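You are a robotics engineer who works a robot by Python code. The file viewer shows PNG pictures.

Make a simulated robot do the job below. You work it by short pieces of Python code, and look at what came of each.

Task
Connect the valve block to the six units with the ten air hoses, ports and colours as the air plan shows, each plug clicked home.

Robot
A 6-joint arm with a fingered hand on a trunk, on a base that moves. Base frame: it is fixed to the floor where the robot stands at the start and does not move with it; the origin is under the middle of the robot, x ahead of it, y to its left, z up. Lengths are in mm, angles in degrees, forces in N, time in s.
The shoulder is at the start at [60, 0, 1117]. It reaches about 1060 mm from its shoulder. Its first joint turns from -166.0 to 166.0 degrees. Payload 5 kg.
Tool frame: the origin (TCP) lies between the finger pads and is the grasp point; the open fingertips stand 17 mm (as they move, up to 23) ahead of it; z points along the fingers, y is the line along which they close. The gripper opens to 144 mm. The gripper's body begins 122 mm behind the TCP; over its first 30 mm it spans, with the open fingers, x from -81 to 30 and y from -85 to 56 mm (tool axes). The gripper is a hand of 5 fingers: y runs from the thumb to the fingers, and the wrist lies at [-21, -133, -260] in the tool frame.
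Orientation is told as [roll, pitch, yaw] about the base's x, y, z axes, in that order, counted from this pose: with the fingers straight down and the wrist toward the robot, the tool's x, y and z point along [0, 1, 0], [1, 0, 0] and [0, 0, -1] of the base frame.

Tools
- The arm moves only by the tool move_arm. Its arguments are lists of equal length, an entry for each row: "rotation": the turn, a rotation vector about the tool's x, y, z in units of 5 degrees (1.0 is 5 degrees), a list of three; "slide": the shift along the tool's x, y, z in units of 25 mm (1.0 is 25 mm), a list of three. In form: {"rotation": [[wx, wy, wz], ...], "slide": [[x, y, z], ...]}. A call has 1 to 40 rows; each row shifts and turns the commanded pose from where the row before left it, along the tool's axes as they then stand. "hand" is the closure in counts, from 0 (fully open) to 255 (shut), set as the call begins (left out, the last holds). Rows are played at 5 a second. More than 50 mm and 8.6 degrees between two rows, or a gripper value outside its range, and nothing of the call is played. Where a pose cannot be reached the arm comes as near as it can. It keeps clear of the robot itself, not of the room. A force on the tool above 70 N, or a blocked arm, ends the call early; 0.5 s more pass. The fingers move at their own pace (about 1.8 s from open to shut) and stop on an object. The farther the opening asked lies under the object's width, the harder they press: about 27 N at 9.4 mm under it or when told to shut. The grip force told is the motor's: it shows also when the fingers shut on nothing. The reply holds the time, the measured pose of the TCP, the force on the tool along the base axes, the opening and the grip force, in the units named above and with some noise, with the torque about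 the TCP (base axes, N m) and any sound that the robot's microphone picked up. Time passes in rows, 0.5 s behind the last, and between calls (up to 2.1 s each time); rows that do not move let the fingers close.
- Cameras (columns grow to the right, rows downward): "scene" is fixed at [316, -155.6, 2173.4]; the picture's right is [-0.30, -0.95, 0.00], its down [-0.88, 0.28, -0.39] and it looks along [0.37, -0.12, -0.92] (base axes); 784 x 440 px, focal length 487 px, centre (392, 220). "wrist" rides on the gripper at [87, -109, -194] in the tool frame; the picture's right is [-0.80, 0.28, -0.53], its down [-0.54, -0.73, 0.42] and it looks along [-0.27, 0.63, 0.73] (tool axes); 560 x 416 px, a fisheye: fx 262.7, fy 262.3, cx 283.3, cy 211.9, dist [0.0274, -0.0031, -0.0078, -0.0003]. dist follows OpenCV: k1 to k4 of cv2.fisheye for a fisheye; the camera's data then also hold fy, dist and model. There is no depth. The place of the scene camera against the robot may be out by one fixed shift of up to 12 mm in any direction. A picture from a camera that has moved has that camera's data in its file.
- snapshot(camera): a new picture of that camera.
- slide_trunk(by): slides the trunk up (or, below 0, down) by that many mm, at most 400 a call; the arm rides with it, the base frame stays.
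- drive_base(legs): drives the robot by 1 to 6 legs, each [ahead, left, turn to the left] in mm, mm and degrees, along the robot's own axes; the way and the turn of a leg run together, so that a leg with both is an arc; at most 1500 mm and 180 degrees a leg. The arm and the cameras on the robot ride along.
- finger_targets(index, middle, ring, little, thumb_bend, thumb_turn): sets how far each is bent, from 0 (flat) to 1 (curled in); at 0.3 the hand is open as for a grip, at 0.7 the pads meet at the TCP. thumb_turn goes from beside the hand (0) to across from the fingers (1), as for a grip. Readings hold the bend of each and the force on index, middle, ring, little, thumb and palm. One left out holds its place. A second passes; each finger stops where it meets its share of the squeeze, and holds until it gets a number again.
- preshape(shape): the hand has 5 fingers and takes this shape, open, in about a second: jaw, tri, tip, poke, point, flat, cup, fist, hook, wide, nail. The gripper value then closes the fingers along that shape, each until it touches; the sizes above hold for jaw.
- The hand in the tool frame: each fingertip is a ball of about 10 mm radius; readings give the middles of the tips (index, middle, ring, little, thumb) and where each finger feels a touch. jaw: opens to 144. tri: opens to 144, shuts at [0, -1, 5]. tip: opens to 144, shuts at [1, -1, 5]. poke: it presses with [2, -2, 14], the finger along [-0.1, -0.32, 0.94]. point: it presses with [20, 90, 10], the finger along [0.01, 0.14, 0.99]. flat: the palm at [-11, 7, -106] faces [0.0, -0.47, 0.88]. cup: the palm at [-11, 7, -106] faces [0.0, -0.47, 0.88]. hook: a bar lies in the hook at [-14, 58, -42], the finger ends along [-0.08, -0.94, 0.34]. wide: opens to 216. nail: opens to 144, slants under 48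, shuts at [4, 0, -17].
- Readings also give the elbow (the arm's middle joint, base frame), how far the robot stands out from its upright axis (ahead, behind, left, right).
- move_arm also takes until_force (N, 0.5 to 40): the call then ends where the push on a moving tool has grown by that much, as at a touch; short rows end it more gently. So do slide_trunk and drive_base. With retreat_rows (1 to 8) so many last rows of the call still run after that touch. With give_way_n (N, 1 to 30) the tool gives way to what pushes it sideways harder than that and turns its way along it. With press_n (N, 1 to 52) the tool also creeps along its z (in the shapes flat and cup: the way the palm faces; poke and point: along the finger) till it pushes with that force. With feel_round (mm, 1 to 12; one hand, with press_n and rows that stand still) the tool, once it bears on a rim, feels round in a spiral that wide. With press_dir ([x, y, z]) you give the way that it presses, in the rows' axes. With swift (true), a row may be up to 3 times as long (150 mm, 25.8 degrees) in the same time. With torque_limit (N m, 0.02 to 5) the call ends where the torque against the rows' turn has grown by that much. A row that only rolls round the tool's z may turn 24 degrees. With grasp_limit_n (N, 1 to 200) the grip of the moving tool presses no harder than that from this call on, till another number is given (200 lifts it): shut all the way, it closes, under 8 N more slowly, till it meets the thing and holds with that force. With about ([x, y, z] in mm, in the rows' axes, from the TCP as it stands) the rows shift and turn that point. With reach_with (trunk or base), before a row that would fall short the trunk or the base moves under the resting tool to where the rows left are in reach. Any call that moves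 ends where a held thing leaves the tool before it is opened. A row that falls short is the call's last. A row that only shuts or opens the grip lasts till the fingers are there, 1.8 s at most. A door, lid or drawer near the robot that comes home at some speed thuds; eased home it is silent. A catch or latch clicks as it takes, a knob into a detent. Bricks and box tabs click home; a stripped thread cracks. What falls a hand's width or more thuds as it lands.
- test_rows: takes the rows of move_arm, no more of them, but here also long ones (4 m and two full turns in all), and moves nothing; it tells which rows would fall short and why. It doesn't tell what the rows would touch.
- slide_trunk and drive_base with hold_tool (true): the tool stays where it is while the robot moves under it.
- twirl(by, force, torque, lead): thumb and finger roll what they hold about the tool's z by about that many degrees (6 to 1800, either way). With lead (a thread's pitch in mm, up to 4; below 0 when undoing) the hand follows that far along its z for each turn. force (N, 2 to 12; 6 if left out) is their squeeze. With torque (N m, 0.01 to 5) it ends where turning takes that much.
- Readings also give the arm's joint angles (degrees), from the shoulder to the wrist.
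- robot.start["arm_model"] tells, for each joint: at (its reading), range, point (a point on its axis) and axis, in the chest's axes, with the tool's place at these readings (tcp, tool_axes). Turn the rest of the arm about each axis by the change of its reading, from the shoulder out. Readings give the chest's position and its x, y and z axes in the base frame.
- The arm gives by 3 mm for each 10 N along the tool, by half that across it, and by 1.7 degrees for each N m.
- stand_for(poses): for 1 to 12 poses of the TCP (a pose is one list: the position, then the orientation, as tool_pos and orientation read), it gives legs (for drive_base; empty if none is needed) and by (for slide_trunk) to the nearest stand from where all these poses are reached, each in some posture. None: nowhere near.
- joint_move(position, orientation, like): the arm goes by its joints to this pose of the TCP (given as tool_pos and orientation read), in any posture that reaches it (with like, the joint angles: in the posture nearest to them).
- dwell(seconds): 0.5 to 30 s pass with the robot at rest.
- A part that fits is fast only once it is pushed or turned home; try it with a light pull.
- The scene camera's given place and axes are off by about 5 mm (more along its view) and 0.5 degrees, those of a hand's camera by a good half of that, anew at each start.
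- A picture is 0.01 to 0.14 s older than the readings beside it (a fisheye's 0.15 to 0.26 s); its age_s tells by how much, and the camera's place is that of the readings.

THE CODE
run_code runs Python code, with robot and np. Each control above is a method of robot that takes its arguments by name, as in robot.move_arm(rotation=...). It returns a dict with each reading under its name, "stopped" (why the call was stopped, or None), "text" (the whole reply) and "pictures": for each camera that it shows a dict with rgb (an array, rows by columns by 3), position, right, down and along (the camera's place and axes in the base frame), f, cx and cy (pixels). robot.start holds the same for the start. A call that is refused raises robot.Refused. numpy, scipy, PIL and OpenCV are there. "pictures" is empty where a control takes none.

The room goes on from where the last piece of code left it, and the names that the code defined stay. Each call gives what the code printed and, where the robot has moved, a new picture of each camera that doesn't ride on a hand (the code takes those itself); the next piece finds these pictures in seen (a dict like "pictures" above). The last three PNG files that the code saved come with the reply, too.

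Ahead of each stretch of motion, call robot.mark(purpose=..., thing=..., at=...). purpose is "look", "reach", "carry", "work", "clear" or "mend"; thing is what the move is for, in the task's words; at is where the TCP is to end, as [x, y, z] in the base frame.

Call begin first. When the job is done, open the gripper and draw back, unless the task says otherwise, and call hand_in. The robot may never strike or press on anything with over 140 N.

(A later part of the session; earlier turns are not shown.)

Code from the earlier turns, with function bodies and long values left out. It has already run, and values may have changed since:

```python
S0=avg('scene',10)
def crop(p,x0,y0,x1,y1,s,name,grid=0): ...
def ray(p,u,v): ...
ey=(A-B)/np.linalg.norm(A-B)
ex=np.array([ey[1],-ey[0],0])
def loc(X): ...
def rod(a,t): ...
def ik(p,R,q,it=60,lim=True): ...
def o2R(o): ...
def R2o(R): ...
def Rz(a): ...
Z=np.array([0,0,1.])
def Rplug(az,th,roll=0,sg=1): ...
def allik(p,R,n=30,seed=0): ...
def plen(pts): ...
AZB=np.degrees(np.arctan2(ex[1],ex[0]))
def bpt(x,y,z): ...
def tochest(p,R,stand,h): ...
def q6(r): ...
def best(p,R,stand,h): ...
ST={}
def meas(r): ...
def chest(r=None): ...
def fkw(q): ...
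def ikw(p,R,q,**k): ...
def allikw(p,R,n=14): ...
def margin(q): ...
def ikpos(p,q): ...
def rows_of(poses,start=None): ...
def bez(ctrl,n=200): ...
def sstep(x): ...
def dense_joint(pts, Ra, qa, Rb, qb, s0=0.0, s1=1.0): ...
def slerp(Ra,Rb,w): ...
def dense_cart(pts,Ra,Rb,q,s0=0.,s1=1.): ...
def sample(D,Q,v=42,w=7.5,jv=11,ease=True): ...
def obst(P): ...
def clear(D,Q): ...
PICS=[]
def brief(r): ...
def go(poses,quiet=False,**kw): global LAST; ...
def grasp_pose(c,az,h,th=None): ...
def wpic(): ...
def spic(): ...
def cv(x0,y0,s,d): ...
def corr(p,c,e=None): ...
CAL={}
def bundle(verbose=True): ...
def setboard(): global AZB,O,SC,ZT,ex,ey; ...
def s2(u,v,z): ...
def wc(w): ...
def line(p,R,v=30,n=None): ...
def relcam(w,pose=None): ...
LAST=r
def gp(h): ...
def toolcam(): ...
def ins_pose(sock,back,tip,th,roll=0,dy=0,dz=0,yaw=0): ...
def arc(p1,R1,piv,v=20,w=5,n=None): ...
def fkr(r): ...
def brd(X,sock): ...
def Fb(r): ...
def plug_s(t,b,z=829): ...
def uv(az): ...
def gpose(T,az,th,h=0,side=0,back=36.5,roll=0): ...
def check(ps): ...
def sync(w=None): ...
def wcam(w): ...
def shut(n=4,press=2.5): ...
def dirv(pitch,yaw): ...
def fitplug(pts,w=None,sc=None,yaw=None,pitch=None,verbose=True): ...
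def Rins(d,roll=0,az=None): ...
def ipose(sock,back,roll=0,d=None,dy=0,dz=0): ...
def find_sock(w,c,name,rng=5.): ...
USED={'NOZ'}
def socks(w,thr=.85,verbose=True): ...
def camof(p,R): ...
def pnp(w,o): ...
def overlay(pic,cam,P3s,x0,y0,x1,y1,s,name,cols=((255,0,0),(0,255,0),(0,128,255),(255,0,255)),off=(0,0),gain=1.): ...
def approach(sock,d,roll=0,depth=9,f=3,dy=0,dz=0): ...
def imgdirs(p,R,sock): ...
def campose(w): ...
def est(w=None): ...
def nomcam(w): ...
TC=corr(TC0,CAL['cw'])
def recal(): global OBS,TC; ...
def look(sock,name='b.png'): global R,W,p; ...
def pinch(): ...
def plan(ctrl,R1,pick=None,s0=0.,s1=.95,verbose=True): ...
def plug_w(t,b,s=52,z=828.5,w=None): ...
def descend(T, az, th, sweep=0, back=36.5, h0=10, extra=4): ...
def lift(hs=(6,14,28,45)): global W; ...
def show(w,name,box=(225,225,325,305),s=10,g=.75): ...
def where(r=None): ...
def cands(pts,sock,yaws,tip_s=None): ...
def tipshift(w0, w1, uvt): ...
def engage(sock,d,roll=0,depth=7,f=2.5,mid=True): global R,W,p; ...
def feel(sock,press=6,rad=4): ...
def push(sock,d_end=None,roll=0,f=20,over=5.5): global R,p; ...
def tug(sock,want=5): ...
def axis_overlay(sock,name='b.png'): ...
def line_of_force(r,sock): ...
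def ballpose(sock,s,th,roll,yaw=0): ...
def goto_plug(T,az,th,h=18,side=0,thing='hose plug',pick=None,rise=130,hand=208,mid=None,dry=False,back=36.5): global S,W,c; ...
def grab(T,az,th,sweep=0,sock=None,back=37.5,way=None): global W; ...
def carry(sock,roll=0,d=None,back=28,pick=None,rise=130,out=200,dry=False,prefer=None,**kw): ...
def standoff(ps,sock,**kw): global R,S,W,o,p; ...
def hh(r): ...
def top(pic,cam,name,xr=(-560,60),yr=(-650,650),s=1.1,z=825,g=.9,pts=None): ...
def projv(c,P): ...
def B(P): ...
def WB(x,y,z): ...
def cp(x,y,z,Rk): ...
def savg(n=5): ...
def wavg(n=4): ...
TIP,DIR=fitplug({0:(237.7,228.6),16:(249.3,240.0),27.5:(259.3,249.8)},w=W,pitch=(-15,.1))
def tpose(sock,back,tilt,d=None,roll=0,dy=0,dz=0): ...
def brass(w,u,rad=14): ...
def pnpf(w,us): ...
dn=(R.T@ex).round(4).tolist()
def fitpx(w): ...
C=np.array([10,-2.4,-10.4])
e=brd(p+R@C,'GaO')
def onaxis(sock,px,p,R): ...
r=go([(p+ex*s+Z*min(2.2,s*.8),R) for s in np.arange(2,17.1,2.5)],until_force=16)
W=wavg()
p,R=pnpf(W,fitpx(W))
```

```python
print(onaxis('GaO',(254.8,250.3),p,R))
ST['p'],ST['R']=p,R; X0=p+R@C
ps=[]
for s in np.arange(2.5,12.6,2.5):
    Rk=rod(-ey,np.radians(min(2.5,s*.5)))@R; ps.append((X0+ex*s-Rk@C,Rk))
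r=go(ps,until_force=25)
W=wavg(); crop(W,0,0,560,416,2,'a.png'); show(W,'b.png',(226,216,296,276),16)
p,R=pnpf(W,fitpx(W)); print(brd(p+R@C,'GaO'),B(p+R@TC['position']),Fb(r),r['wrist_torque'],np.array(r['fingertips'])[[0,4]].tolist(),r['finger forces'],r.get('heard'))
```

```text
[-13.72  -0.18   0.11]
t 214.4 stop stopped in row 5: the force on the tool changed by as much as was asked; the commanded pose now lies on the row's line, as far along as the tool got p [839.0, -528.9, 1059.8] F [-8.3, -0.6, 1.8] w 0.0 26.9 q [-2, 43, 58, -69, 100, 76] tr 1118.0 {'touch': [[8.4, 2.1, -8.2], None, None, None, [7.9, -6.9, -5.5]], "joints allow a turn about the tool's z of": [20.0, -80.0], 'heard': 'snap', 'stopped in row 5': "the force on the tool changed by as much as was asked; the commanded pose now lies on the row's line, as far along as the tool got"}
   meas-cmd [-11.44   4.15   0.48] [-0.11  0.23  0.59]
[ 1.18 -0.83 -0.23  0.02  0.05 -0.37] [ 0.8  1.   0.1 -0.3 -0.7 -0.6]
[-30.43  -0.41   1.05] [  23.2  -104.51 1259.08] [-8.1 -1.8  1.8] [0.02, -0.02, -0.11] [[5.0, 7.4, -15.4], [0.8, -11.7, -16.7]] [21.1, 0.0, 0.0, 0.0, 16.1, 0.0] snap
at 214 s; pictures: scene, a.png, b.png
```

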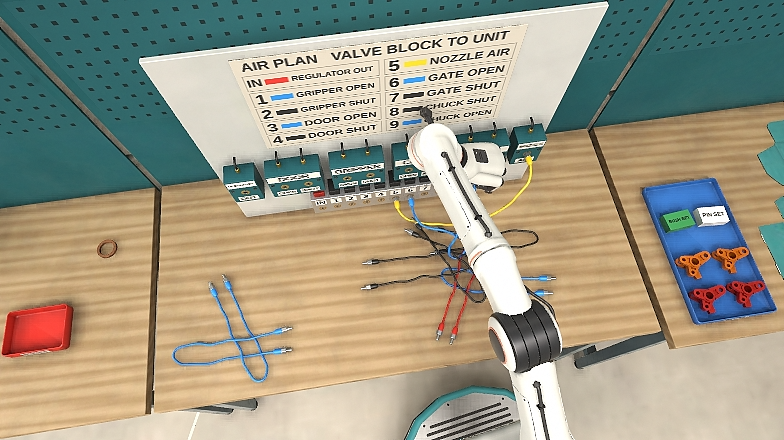

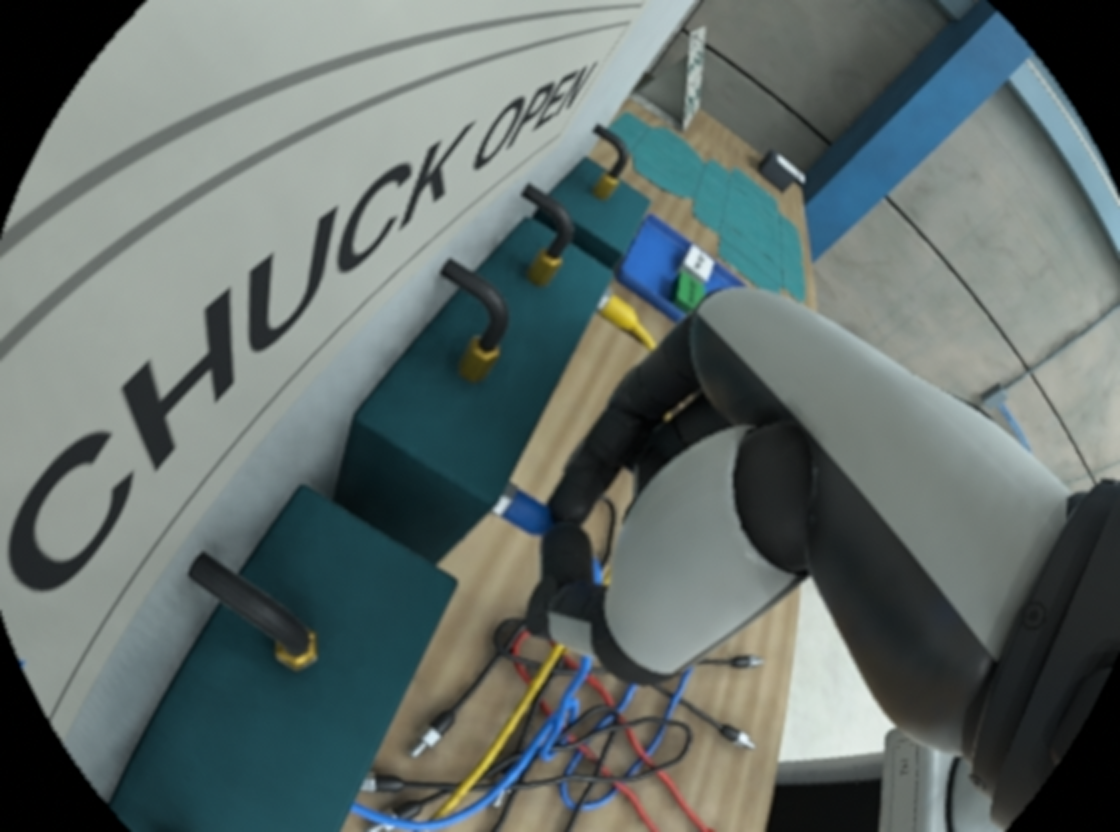

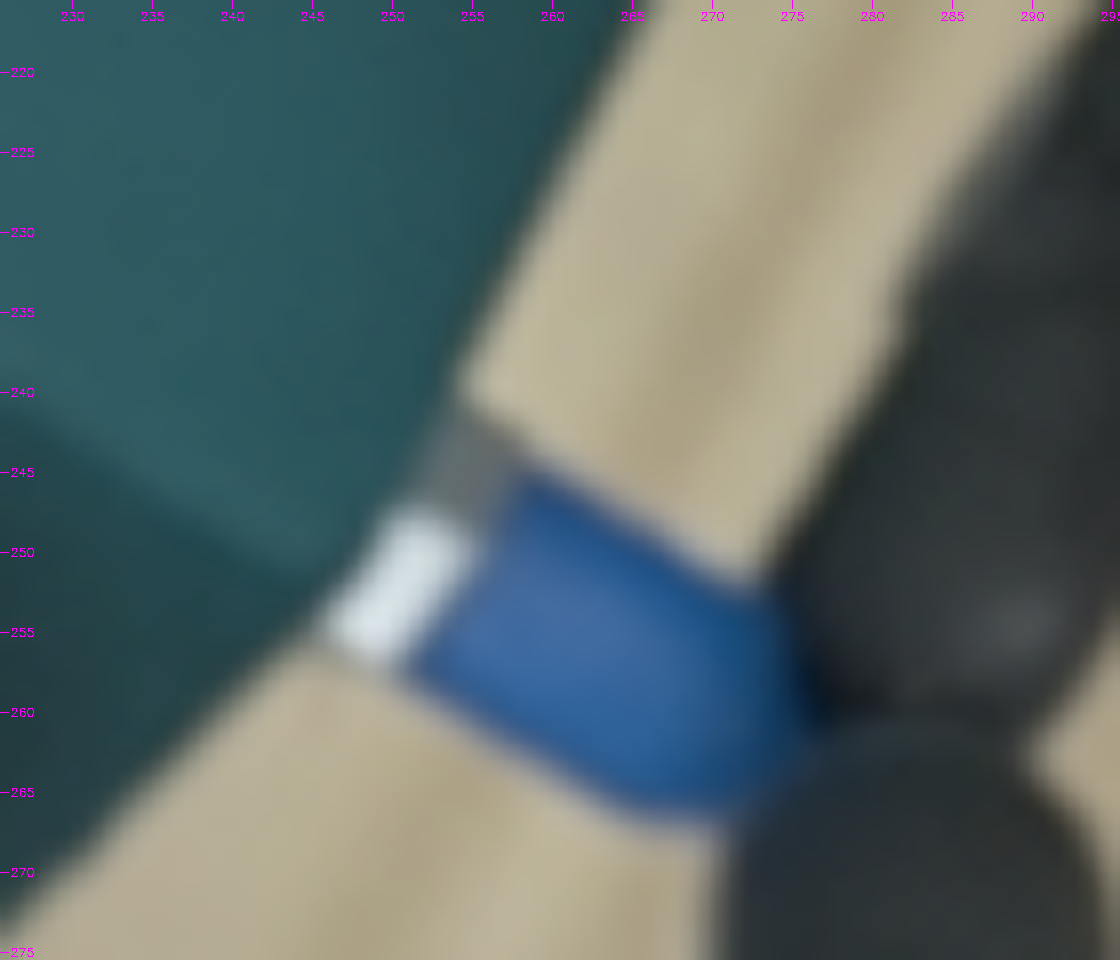

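```python
print(onaxis('GaO',(254.8,250.3),p,R))
ST['p'],ST['R']=p,R
F=tug('GaO')
if F<2.5: F=tug('GaO')
W=wavg(); crop(W,0,0,560,416,2,'a.png'); show(W,'b.png',(226,216,296,276),16)
p,R=pnpf(W,fitpx(W)); print(brd(p+R@C,'GaO'),USED); S=savg(); top(S,SC,'c.png',(-480,60),(-500,250),1.9)
```

```text
[-12.28  -0.17   0.1 ]
t 215.0 stop None p [836.8, -529.8, 1060.4] F [4.6, -2.4, -1.1] w 0.0 27.0 q [-2, 42, 59, -69, 98, 77] tr 1116.1 {'touch': [[8.6, 2.0, -7.6], None, None, None, [8.4, -6.4, -5.4]], "joints allow a turn about the tool's z of": [20.0, -80.0]}
   meas-cmd [0.98 0.41 0.57] [-0.07 -0.44  0.77]
pull 4.9
[ 2.35 -0.94  0.21  0.05  0.08 -0.28] [ 0.7  0.6 -0.3 -0.2 -0.6 -0.5]
[-30.6   -0.36   1.35] {'L6', 'NOZ', 'L5', 'GaO'}
at 215 s; pictures: scene, a.png, b.png, c.png
```

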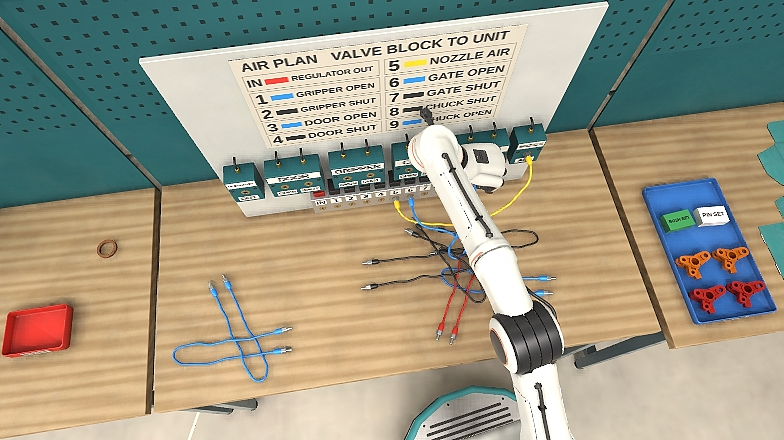

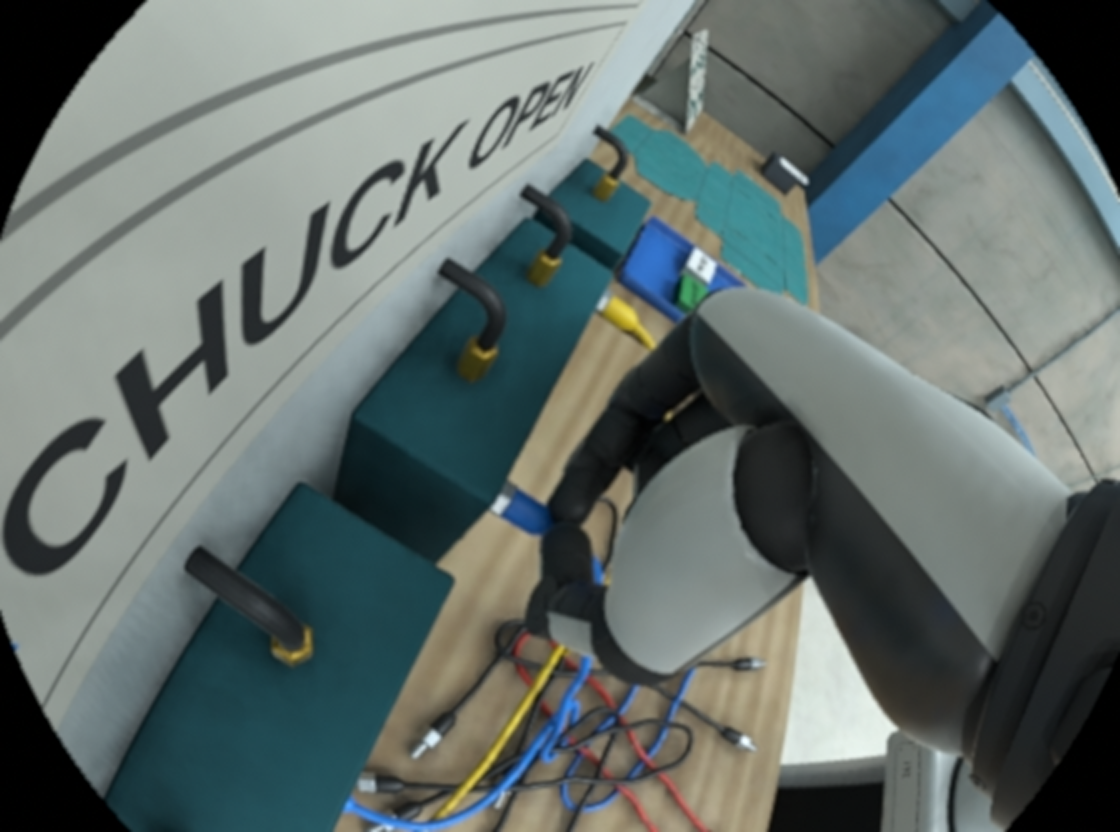

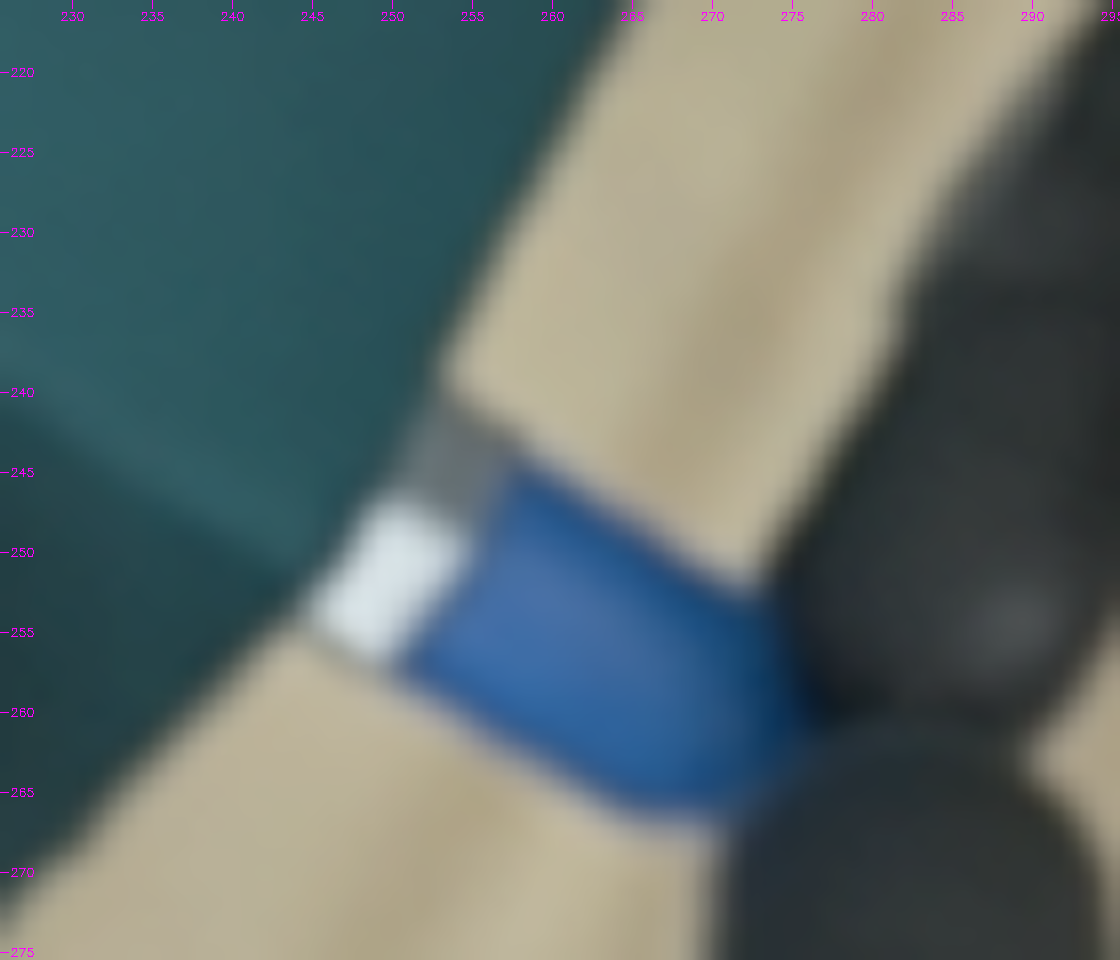

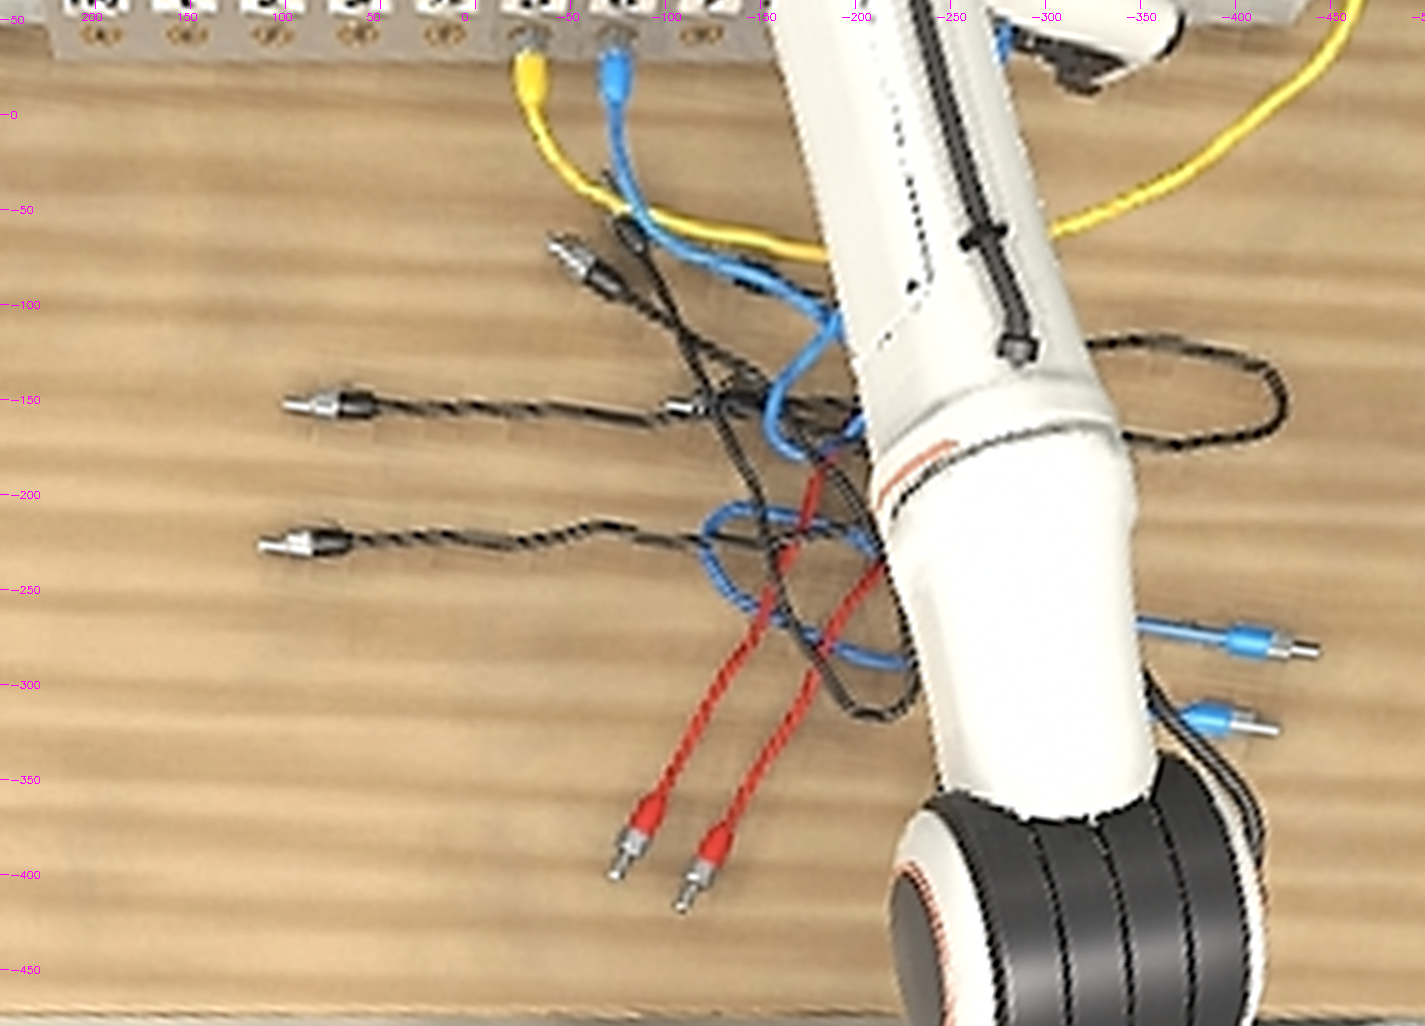

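```python
top(S0,SC,'a.png',(-480,20),(-480,60),2.4)
top(W,wcam(W),'b.png',(-450,20),(-420,-20),2.9)
for i,w_ in enumerate(PICS):
    if w_['r'] is not None:
        pp,RR=est(w_); print(i,w_['r']['clock'],B(pp).round(),B(pp+RR@TC['position']).round(),round(np.degrees(np.arctan2(RR[1,0],RR[0,0]))),end=' | ')
```

```text
0 9.3 [-424. -501.  897.] [-441. -617. 1105.] 142 | 1 10.5 [-405. -489.  845.] [-423. -605. 1052.] 141 | 2 12.5 [-405. -488.  838.] [-424. -604. 1046.] 141 | 3 13.7 [-403. -486.  837.] [-414. -595. 1049.] 141 | 4 15.0 [-404. -485.  858.] [-414. -593. 1070.] 141 | 5 18.9 [-403. -485.  859.] [-414. -593. 1071.] 141 | 6 21.0 [-411. -481.  827.] [-428. -598. 1034.] 144 | 7 22.0 [-412. -480.  827.] [-424. -596. 1034.] 144 | 8 24.0 [-414. -486.  826.] [-427. -603. 1034.] 144 | 9 26.3 [-425. -506.  818.] [-440. -620. 1026.] 143 | 10 29.2 [-425. -505.  818.] [-438. -620. 1026.] 143 | 11 30.7 [-424. -505.  883.] [-438. -619. 1091.] 143 | 12 36.8 [ -73. -372. 1059.] [ -96. -262. 1269.] -9 | 13 39.3 [ -47. -373. 1054.] [  -8. -263. 1262.] -9 | 14 42.3 [ -26. -375. 1057.] [  13. -265. 1265.] -9 | 15 44.4 [ -12. -374. 1061.] [  28. -264. 1268.] -9 | 16 45.8 [ -14. -374. 1060.] [  26. -265. 1268.] -9 | 17 54.1 [-338. -323.  884.] [-409. -421. 1090.] 160 | 18 57.5 [-340. -344.  815.] [-406. -442. 1022.] 159 | 19 59.8 [-340. -344.  815.] [-406. -442. 1022.] 158 | 20 62.0 [-342. -344.  858.] [-409. -442. 1065.] 158 | 21 66.5 [-342. -344.  858.] [-408. -442. 1065.] 159 | 22 73.6 [-71. -21. 896.] [ -80.   91. 1106.] -14 | 23 77.6 [-38. -30. 897.] [ -48.   82. 1106.] -17 | 24 80.6 [-31. -27. 896.] [ -41.   86. 1106.] -17 | 25 85.7 [-30. -28. 896.] [ -40.   84. 1106.] -17 | 26 87.9 [-40. -28. 896.] [ -50.   84. 1106.] -17 | 27 92.7 [-28. -31. 896.] [ -39.   82. 1106.] -17 |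 28 94.1 [-27. -27. 897.] [ -37.   85. 1107.] -17 | 29 96.3 [-11. -24. 899.] [ -20.   89. 1108.] -17 | 30 97.5 [-20. -23. 901.] [ -31.   90. 1110.] -17 | 31 98.9 [-23. -24. 899.] [ -33.   89. 1109.] -17 | 32 100.5 [-14. -23. 899.] [ -24.   90. 1108.] -17 | 33 101.2 [-15. -22. 899.] [ -26.   90. 1109.] -17 | 34 110.0 [-370.   92.  834.] [-296.    1. 1041.] -171 | 35 111.8 [-363.   80.  824.] [-291.  -13. 1032.] -170 | 36 112.9 [-362.   78.  825.] [-297.  -17. 1034.] -170 | 37 115.6 [-354.   63.  816.] [-310.  -39. 1027.] -170 | 38 117.6 [-354.   63.  817.] [-310.  -38. 1027.] -170 | 39 119.0 [-356.   63.  861.] [-313.  -39. 1073.] -170 | 40 126.1 [-71. -70. 903.] [ -65.   75. 1092.] -5 | 41 127.2 [-45. -70. 900.] [ -33.   74. 1089.] -6 | 42 128.6 [-44. -69. 900.] [ -33.   76. 1089.] -5 | 43 130.7 [-50. -62. 898.] [ -41.   -4. 1129.] -16 | 44 133.5 [-32. -62. 901.] [ -23.   -3. 1132.] -16 | 45 152.9 [-28. -62. 902.] [ -23.   -2. 1132.] -15 | 46 154.9 [-16. -64. 905.] [ -24.   -5. 1135.] -17 | 47 156.9 [-18. -64. 904.] [ -27.   -5. 1135.] -17 | 48 158.0 [-29. -61. 899.] [ -39.   -3. 1129.] -17 | 49 159.9 [-30. -62. 899.] [ -39.   -3. 1130.] -17 | 50 161.8 [-27. -60. 896.] [ -36.   -2. 1127.] -17 | 51 162.5 [-27. -59. 896.] [ -36.   -1. 1126.] -17 | 52 164.5 [-25. -58. 895.] [ -35.   -2. 1127.] -17 | 53 166.9 [-24. -56. 900.] [ -46.  -45. 1137.] -23 | 54 167.8 [-25. -56. 898.] [ -46.  -45. 1135.] -23 | 55 169.8 [-19. -56. 897.] [ -40.  -46. 1134.] -23 | 56 171.3 [-14. -54. 898.] [ -35.  -45. 1135.] -23 | 57 181.1 [-414.  123.  833.] [-389.   18. 1045.] 180 | 58 184.4 [-412.  123.  815.] [-383.   16. 1027.] -178 | 59 186.9 [-411.  122.  815.] [-383.   16. 1026.] -178 | 60 188.1 [-411.  122.  858.] [-383.   16. 1069.] -178 | 61 194.7 [ -65. -218. 1053.] [-105. -113. 1263.] 0 |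 62 194.7 [ -65. -218. 1053.] [-105. -113. 1263.] 0 | 63 196.4 [ -15. -240.  965.] [ -10. -130. 1177.] -8 | 64 199.0 [ -68. -216. 1052.] [ -61. -107. 1264.] -9 | 65 199.0 [ -68. -216. 1052.] [ -61. -107. 1264.] -9 | 66 200.9 [ -62. -218. 1046.] [   7. -103. 1243.] -6 | 67 202.4 [ -54. -218. 1046.] [  14. -102. 1243.] -6 | 68 204.7 [ -54. -221. 1045.] [  14. -105. 1242.] -6 | 69 207.0 [ -51. -222. 1041.] [  18. -107. 1238.] -6 | 70 210.7 [ -53. -218. 1057.] [  17. -103. 1254.] -6 | 71 212.7 [ -43. -219. 1061.] [  27. -104. 1258.] -6 | 72 214.4 [ -41. -218. 1060.] [  21. -103. 1259.] -6 | 73 215.0 [ -42. -219. 1060.] [  18. -103. 1260.] -6 |
at 215 s; pictures: a.png, b.png
```

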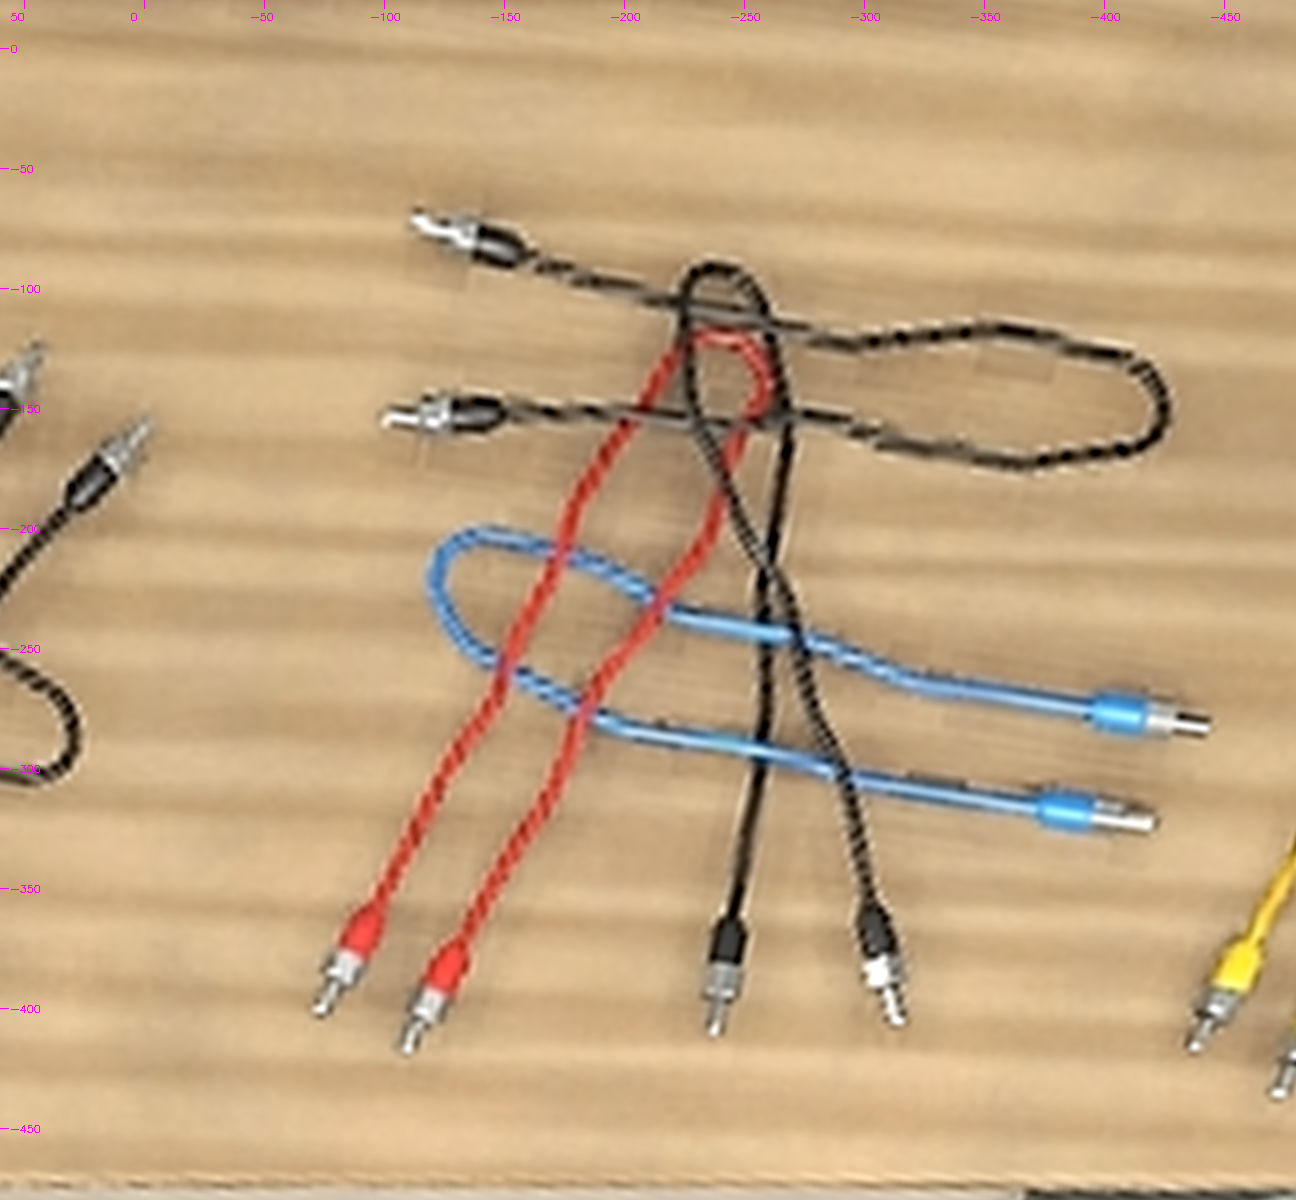

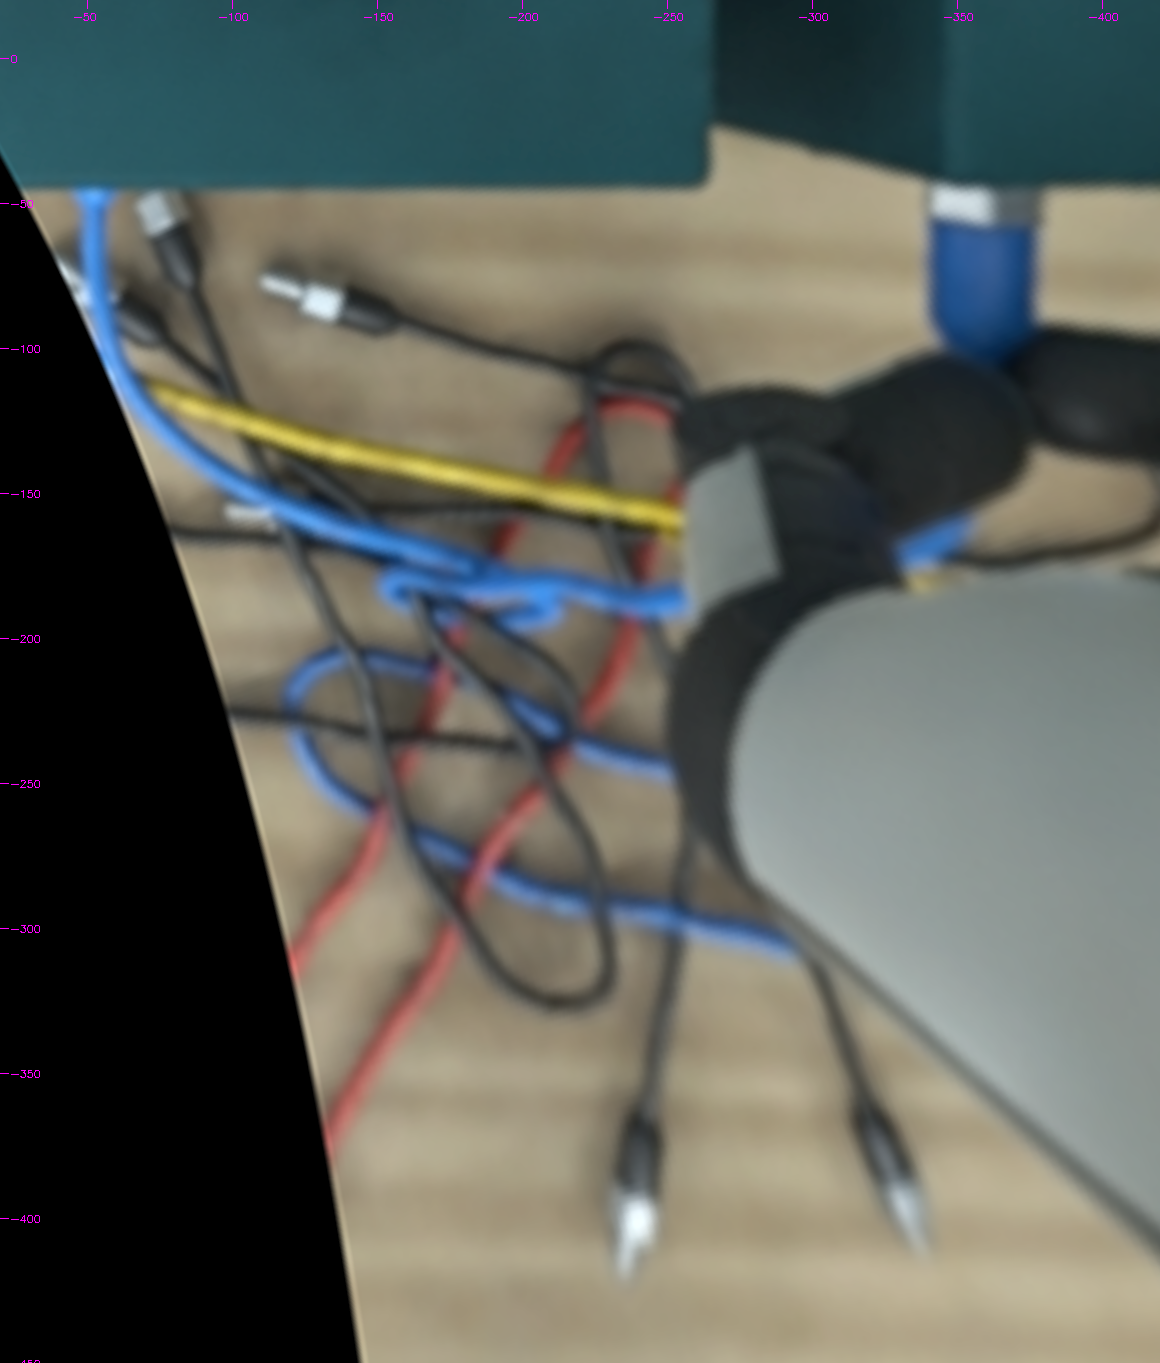

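```python
ST['p'],ST['R']=p,R
top(S,SC,'a.png',(-200,-90),(-460,-330),8)
print(B(SC['position']))
T=WB(-141,-422.5,824.5); az=AZB+25
pl=goto_plug(T,az,12,h=14,back=0,dry=True)
```

```text
[-606.01   78.31 2177.47]
  end [ 22.  34. 109. -88.  25. 123.] rows 14 clear (10, 0, 0) margin 34 turn 32 of 23 max tilt 14
  end [ 22.  34. 109. 105. -25. -44.] rows 22 clear (10, 0, 0) margin 25 turn 106 of 23 max tilt 42
at 215 s; pictures: a.png
```

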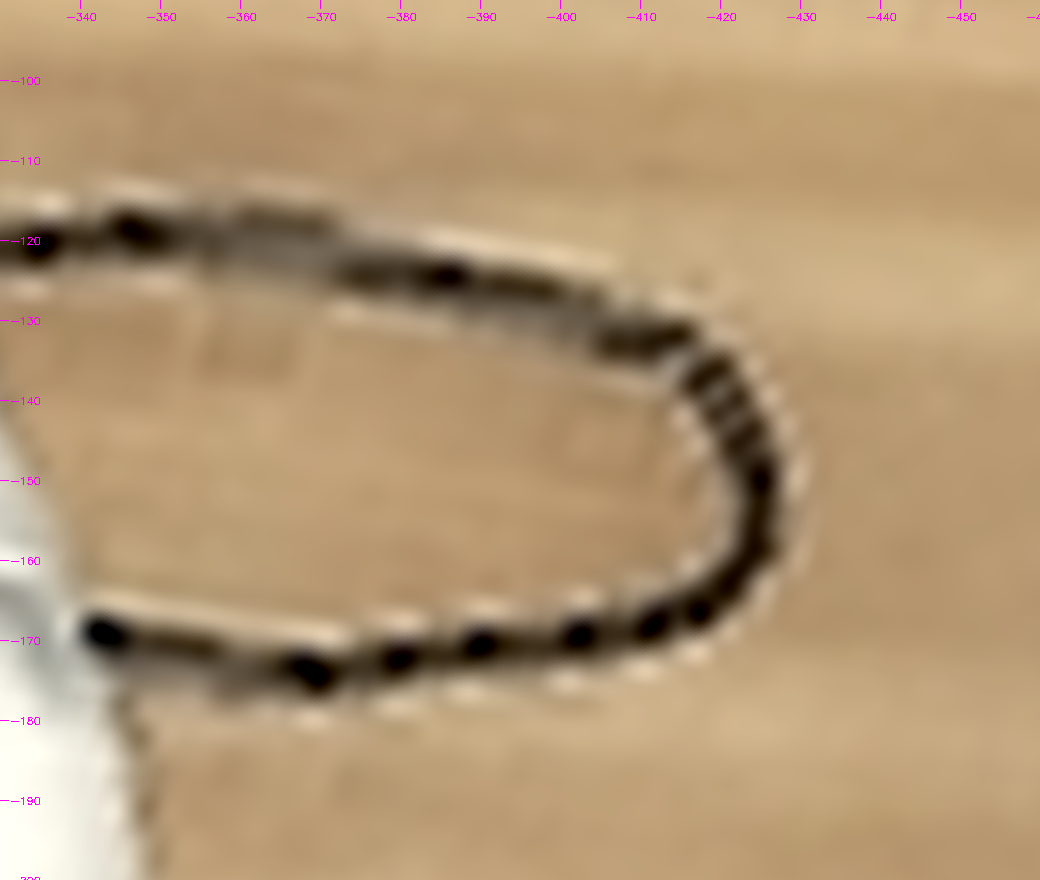

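```python
T=WB(-146,-423.5,824.5); az=AZB+15
goto_plug(T,az,14,h=14,back=0,thing='black hose, by its bend',hand=214,mid=[WB(-230,-420,1130)],pick=lambda q:q[4]>0)
print(B(ST['p']))
```

```text
end [ 20.  34. 109. -86.  32. 129.] rows 15 clear (10, 0, 0) margin 33 turn 25 of 15 max tilt 17
  test: every row is in reach
t 220.6 stop None p [701.6, -719.8, 828.6] F [0.4, 0.2, 0.6] w 23.6 0.1 q [20, 35, 109, -87, 32, 129] tr 1116.9 {"joints allow a turn about the tool's z of": [170.0, -20.0]}
   meas-cmd [-1.27 -2.19 -0.48] [-0.52  0.14  0.39]
[-147.74 -426.84  829.41]
at 221 s; pictures: scene, b.png, c.png, a.png
```

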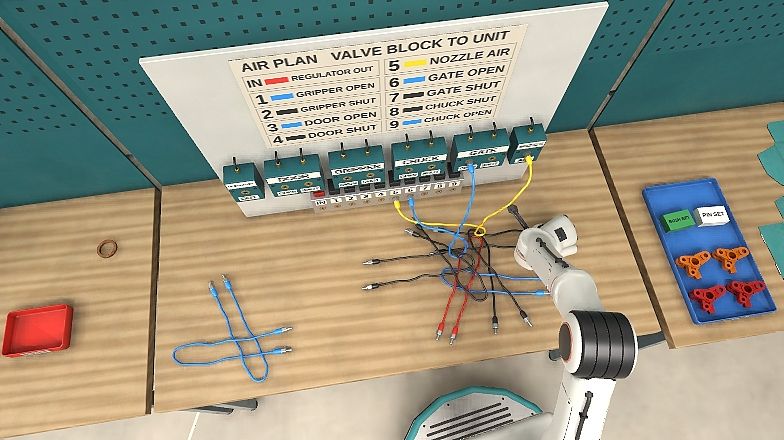

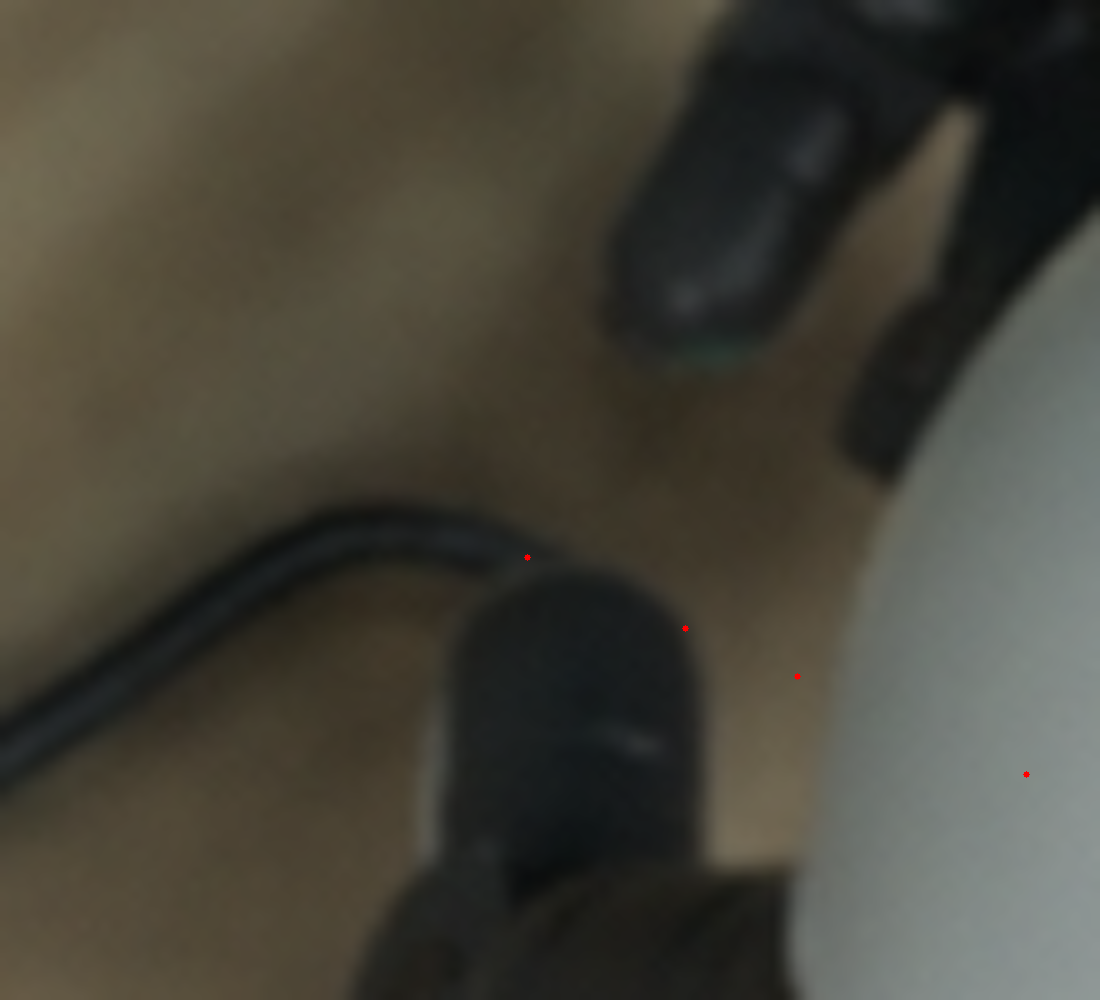

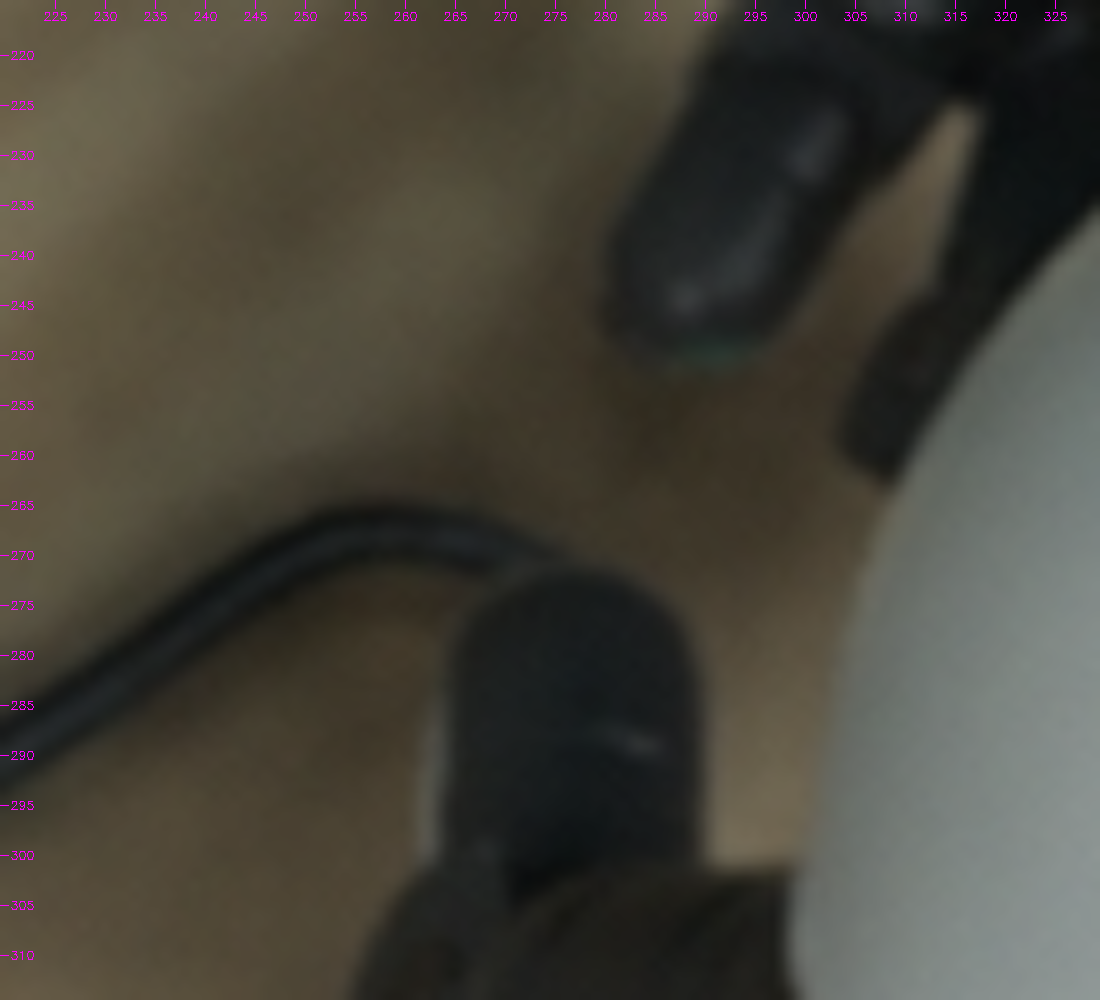

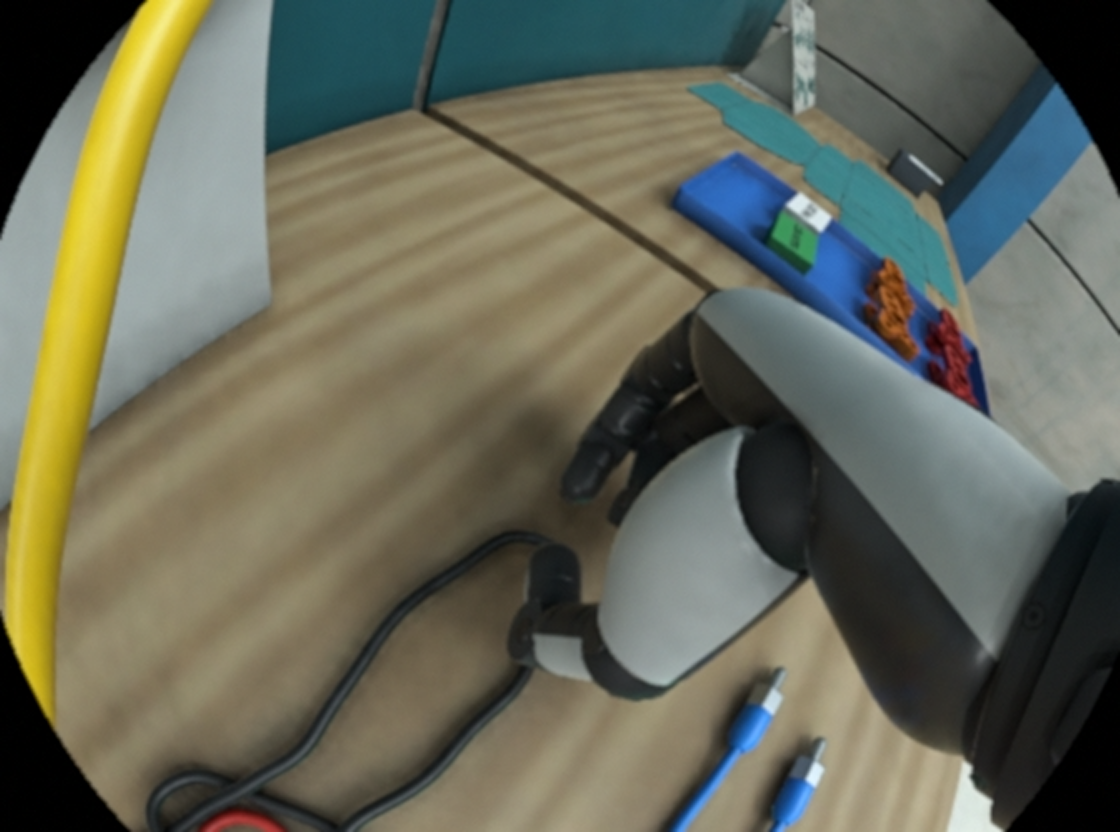

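```python
S=savg(); top(S,SC,'c.png',(-450,60),(-450,130),2.3)
print(LAST['fingertips'],LAST['bend'])
def hcur(T,az,th): return est()[0][2]-gpose(T,az,th)[0][2]
r=go([gpose(T,az,14,h,0,0) for h in (7,3.5,2,.5,-1,-2.5,-4)],until_force=2.5,quiet=True); print(hcur(T,az,14),r['force'],r.get('touch'),r['stopped'])
W=wpic(); show(W,'a.png')
dn=(ST['R'].T@(-Z)).round(4).tolist()
r=go([(ST['p'],ST['R'])]*3,press_n=2,press_dir=dn,hand=255,grasp_limit_n=14); print(np.array(r['fingertips'])[[0,4]].tolist(),r['finger forces'])
W=wpic(); show(W,'b.png'); sync(W)
```

```text
[[2.5, 22.2, -15.2], [-12.4, -4.8, -66.1], [-36.3, -10.2, -78.5], [-51.1, -12.4, -88.4], [2.6, -23.5, -17.1]] [0.72, 0.93, 0.95, 0.96, 0.49, 1.0]
-0.2927661330891169 [0.3, -0.5, 1.3] [None, None, None, None, [-2.0, -13.1, -5.7]] stopped in row 7: the force on the tool changed by as much as was asked; the commanded pose now lies on the row's line, as far along as the tool got
t 224.3 stop None p [702.6, -715.3, 815.2] F [0.7, 1.1, 2.9] w 0.0 12.0 q [20, 36, 109, -88, 32, 132] tr 1116.9 {'mean force': [-0.4, 0.24, 3.15], 'touch': [[-0.8, 0.2, -6.6], None, None, None, [-2.6, -4.3, -6.1]], "joints allow a turn about the tool's z of": [170.0, -20.0]}
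   meas-cmd [0.5 0.  0.4] [ 0.01 -0.1  -0.  ]
[[5.3, 8.3, -14.3], [3.0, -11.9, -16.8]] [1.4, 0.0, 0.1, 0.0, 1.9, 0.0]
at 225 s; pictures: scene, c.png, a.png, b.png
```

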